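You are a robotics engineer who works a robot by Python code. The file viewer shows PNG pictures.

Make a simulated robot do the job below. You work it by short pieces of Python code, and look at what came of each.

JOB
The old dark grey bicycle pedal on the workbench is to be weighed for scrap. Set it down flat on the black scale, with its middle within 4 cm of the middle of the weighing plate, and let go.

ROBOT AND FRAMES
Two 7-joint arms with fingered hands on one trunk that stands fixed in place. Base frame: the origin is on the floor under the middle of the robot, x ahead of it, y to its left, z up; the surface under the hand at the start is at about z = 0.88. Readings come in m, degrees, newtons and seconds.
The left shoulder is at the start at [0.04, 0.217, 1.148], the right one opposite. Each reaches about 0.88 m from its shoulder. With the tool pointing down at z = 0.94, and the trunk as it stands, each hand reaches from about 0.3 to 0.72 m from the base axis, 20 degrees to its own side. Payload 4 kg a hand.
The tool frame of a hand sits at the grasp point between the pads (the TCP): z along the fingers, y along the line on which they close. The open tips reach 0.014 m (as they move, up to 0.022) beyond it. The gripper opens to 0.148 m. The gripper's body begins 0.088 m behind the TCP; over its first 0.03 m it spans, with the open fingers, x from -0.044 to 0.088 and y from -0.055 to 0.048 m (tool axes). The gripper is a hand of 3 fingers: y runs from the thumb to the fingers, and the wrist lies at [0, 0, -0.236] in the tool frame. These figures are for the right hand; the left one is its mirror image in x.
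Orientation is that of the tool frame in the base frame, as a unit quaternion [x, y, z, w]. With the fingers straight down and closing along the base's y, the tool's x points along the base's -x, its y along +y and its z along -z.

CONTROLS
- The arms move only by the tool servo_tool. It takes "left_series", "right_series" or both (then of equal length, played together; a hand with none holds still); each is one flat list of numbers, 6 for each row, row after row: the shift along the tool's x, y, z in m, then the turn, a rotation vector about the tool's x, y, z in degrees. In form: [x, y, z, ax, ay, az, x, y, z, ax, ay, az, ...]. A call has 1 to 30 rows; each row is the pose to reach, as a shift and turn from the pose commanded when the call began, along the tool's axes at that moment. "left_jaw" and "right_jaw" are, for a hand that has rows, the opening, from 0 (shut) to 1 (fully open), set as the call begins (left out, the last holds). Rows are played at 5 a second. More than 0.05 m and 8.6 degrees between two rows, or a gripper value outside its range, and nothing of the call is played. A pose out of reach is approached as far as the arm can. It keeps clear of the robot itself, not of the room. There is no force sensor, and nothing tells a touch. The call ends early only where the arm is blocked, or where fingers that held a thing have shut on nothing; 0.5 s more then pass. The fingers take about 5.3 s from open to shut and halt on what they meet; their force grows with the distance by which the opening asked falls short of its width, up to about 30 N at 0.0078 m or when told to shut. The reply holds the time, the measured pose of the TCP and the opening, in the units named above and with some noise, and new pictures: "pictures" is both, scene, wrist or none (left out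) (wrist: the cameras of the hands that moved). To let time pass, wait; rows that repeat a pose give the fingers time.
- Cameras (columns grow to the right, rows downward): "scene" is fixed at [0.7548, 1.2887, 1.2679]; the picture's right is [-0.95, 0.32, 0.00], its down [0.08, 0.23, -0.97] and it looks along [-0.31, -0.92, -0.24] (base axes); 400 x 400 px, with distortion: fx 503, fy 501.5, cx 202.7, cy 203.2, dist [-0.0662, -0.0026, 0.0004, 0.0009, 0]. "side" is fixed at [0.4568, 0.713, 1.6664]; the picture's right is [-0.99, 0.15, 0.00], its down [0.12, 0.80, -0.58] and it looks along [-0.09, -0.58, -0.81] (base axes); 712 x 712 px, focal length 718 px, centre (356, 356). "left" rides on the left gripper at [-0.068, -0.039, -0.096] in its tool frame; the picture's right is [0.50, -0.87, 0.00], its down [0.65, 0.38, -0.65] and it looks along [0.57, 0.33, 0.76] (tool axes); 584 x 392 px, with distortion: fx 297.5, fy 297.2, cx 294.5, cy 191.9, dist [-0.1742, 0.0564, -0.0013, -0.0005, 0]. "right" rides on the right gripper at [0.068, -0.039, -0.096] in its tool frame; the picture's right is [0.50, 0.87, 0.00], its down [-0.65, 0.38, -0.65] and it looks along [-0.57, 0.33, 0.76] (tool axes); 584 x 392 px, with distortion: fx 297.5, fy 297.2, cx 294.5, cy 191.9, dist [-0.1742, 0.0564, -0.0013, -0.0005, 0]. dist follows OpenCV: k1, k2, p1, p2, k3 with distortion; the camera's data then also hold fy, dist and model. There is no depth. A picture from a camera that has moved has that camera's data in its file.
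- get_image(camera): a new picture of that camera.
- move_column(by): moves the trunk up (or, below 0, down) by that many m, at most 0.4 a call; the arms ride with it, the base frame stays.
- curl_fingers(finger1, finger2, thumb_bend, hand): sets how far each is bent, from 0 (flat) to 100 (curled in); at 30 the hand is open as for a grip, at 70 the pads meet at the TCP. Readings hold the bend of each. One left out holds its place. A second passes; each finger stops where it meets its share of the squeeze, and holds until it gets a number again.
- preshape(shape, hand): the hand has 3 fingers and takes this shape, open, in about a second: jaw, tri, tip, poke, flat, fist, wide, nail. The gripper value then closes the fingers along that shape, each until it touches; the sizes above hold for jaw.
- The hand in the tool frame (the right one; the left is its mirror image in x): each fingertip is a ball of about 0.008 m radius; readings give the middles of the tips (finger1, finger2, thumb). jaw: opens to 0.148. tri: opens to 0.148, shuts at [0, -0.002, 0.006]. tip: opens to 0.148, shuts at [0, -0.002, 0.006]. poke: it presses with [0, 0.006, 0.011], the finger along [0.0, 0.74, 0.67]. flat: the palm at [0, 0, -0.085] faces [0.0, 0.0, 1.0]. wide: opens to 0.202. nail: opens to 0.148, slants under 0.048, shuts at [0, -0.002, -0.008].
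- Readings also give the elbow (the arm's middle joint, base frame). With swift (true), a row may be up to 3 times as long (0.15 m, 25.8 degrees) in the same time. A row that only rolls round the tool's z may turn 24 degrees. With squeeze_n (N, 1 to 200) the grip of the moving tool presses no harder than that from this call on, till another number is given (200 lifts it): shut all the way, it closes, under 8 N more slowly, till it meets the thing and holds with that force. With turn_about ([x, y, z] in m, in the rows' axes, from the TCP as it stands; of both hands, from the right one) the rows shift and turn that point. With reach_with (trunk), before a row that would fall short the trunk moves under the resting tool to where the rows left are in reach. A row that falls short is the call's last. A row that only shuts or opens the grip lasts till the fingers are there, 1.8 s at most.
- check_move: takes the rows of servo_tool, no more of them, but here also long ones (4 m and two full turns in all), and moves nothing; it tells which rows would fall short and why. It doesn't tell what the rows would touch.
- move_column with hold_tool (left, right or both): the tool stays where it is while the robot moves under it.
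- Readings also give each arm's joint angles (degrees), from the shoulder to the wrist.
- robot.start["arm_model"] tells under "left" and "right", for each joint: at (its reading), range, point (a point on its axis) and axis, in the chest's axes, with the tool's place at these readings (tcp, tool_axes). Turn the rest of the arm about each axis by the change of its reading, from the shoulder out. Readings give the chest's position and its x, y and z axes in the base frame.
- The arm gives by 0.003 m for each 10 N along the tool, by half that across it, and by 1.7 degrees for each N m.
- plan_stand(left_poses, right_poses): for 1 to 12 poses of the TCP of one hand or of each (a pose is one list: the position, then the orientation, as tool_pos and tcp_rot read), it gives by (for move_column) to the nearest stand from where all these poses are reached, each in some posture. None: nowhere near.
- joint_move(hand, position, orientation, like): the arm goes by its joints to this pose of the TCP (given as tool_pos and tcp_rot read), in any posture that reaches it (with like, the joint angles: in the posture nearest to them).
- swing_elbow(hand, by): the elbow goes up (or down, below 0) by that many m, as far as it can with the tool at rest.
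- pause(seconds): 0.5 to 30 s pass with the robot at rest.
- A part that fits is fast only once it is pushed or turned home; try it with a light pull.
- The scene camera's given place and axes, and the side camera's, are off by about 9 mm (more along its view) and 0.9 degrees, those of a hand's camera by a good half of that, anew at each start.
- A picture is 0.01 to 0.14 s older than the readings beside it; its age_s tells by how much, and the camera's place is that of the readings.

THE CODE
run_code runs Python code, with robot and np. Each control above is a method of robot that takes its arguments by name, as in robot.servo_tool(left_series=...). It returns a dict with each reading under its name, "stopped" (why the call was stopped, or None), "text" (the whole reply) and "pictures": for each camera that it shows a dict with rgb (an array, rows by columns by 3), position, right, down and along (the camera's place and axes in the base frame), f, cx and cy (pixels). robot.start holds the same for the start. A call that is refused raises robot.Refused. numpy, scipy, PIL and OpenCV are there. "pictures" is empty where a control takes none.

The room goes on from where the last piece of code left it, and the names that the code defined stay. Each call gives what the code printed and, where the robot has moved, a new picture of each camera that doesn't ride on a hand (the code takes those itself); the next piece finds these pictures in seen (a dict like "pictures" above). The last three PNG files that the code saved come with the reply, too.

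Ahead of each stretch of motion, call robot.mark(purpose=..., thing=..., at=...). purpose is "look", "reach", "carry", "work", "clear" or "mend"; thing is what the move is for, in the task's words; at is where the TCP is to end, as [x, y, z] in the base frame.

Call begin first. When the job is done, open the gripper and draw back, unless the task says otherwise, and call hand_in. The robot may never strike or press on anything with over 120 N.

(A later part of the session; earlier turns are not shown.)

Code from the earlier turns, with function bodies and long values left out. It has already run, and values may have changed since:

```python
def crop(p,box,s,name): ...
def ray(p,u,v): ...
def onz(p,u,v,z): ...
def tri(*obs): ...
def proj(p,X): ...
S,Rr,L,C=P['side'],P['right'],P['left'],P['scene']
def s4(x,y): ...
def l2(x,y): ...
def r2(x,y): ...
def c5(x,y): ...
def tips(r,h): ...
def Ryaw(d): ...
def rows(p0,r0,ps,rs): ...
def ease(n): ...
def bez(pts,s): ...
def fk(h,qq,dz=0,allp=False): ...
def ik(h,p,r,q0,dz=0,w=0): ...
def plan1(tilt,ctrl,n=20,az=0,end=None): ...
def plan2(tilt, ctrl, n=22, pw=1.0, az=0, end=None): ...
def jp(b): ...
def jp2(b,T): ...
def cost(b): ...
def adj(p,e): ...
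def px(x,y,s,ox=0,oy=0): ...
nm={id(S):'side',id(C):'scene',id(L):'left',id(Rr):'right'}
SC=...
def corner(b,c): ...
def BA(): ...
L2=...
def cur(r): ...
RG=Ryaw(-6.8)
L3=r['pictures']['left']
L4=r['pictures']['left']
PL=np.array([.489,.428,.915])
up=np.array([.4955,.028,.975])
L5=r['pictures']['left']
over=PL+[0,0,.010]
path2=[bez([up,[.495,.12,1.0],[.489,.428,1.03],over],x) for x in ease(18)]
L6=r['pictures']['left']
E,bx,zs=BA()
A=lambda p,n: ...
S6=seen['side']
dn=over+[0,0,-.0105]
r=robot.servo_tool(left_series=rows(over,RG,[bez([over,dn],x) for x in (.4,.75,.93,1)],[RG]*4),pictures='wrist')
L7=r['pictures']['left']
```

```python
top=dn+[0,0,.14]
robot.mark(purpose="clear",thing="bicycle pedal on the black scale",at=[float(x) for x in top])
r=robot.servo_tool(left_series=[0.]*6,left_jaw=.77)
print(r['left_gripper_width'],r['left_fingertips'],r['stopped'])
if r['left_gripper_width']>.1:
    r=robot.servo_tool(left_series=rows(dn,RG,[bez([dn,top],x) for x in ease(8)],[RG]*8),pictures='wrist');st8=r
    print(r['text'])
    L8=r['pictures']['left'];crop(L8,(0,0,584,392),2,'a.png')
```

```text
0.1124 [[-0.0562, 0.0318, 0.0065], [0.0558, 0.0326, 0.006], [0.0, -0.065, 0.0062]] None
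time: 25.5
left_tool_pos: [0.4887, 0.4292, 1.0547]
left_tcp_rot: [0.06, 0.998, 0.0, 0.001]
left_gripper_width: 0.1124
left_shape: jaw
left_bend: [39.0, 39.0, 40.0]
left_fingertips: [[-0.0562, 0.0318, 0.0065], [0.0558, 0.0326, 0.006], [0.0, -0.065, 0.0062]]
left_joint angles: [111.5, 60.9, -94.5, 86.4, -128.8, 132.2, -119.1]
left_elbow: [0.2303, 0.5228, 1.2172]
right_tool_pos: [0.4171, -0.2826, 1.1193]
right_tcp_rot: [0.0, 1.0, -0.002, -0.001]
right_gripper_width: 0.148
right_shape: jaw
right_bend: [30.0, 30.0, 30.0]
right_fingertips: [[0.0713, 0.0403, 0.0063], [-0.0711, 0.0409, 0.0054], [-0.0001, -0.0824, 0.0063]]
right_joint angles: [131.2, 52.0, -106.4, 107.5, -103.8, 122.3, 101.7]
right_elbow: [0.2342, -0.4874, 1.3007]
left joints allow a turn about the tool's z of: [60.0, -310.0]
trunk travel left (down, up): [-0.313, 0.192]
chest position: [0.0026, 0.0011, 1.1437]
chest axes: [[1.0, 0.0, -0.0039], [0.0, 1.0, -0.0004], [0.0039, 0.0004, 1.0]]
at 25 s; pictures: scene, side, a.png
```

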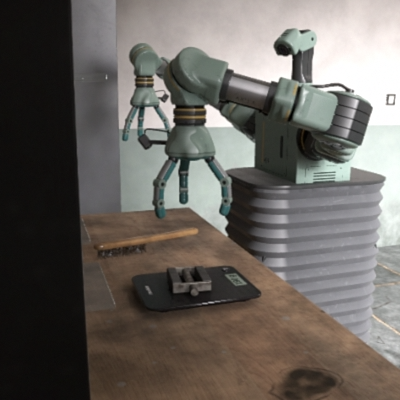

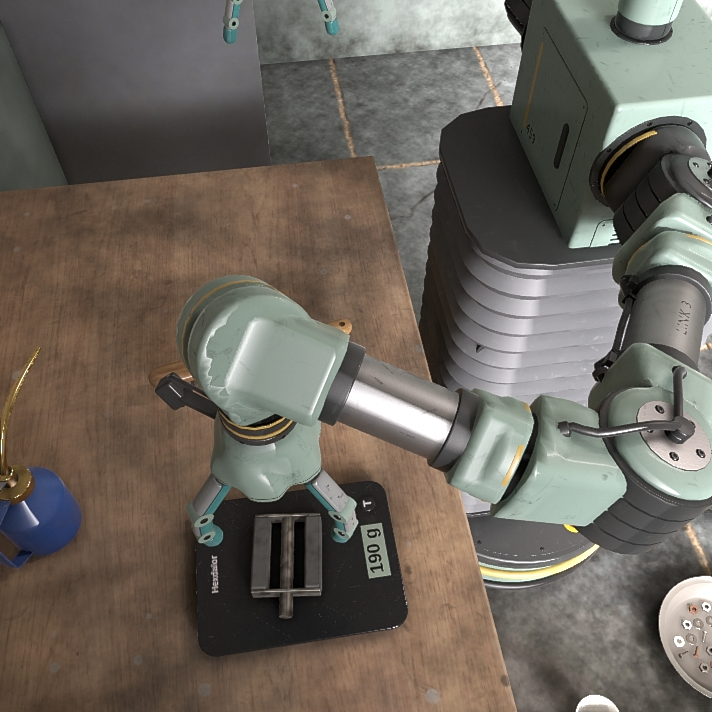

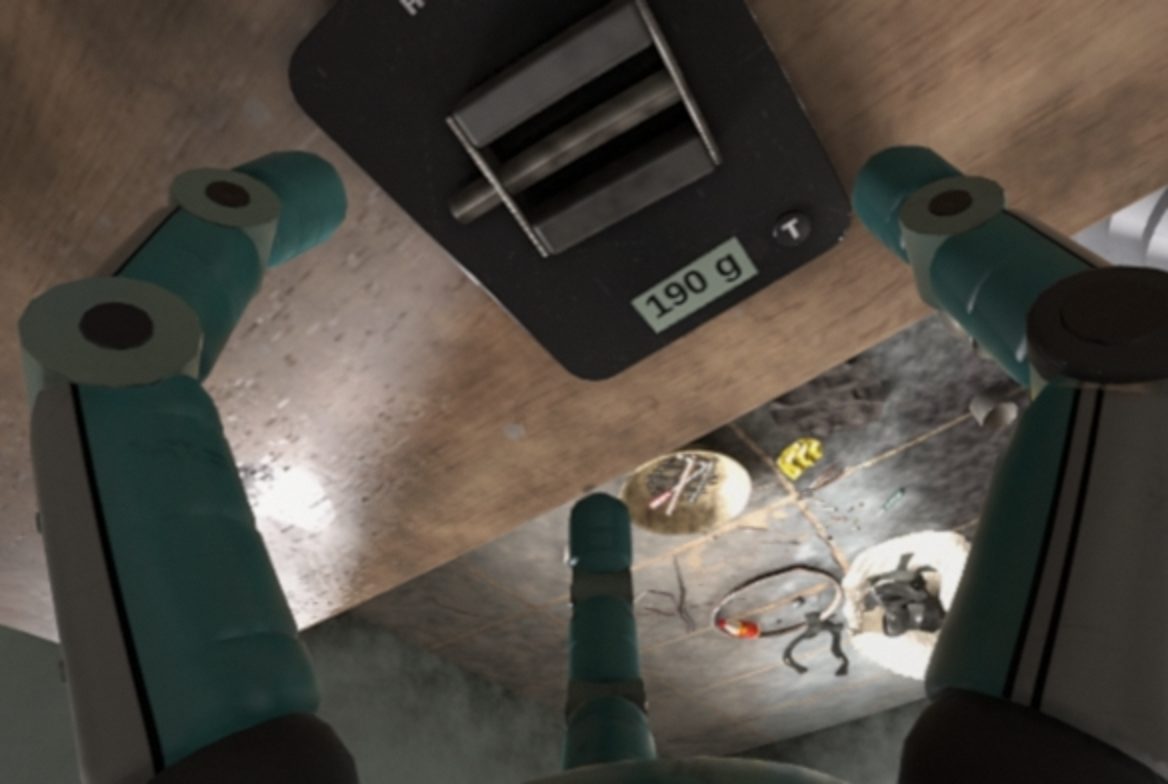

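```python
S8=A(seen['side'],'side')
pc=np.mean([onz(S8,u,v,zs+.018) for u,v in [(254,515),(321,513),(322,589),(251,592)]],0)
sc=np.mean([onz(S8,*s4(x,y)[1:],zs) for x,y in [(98,220),(850,115),(962,703),(112,838)]],0)
print(pc,sc,np.linalg.norm((pc-sc)[:2]))
```

```text
[0.4894387  0.42831269 0.91823936] [0.48109413 0.43506482 0.90023936] 0.010734206688004802
at 25 s; pictures: none, as the robot has not moved
```

Request:
hand_in()

```text
Handed in.
```

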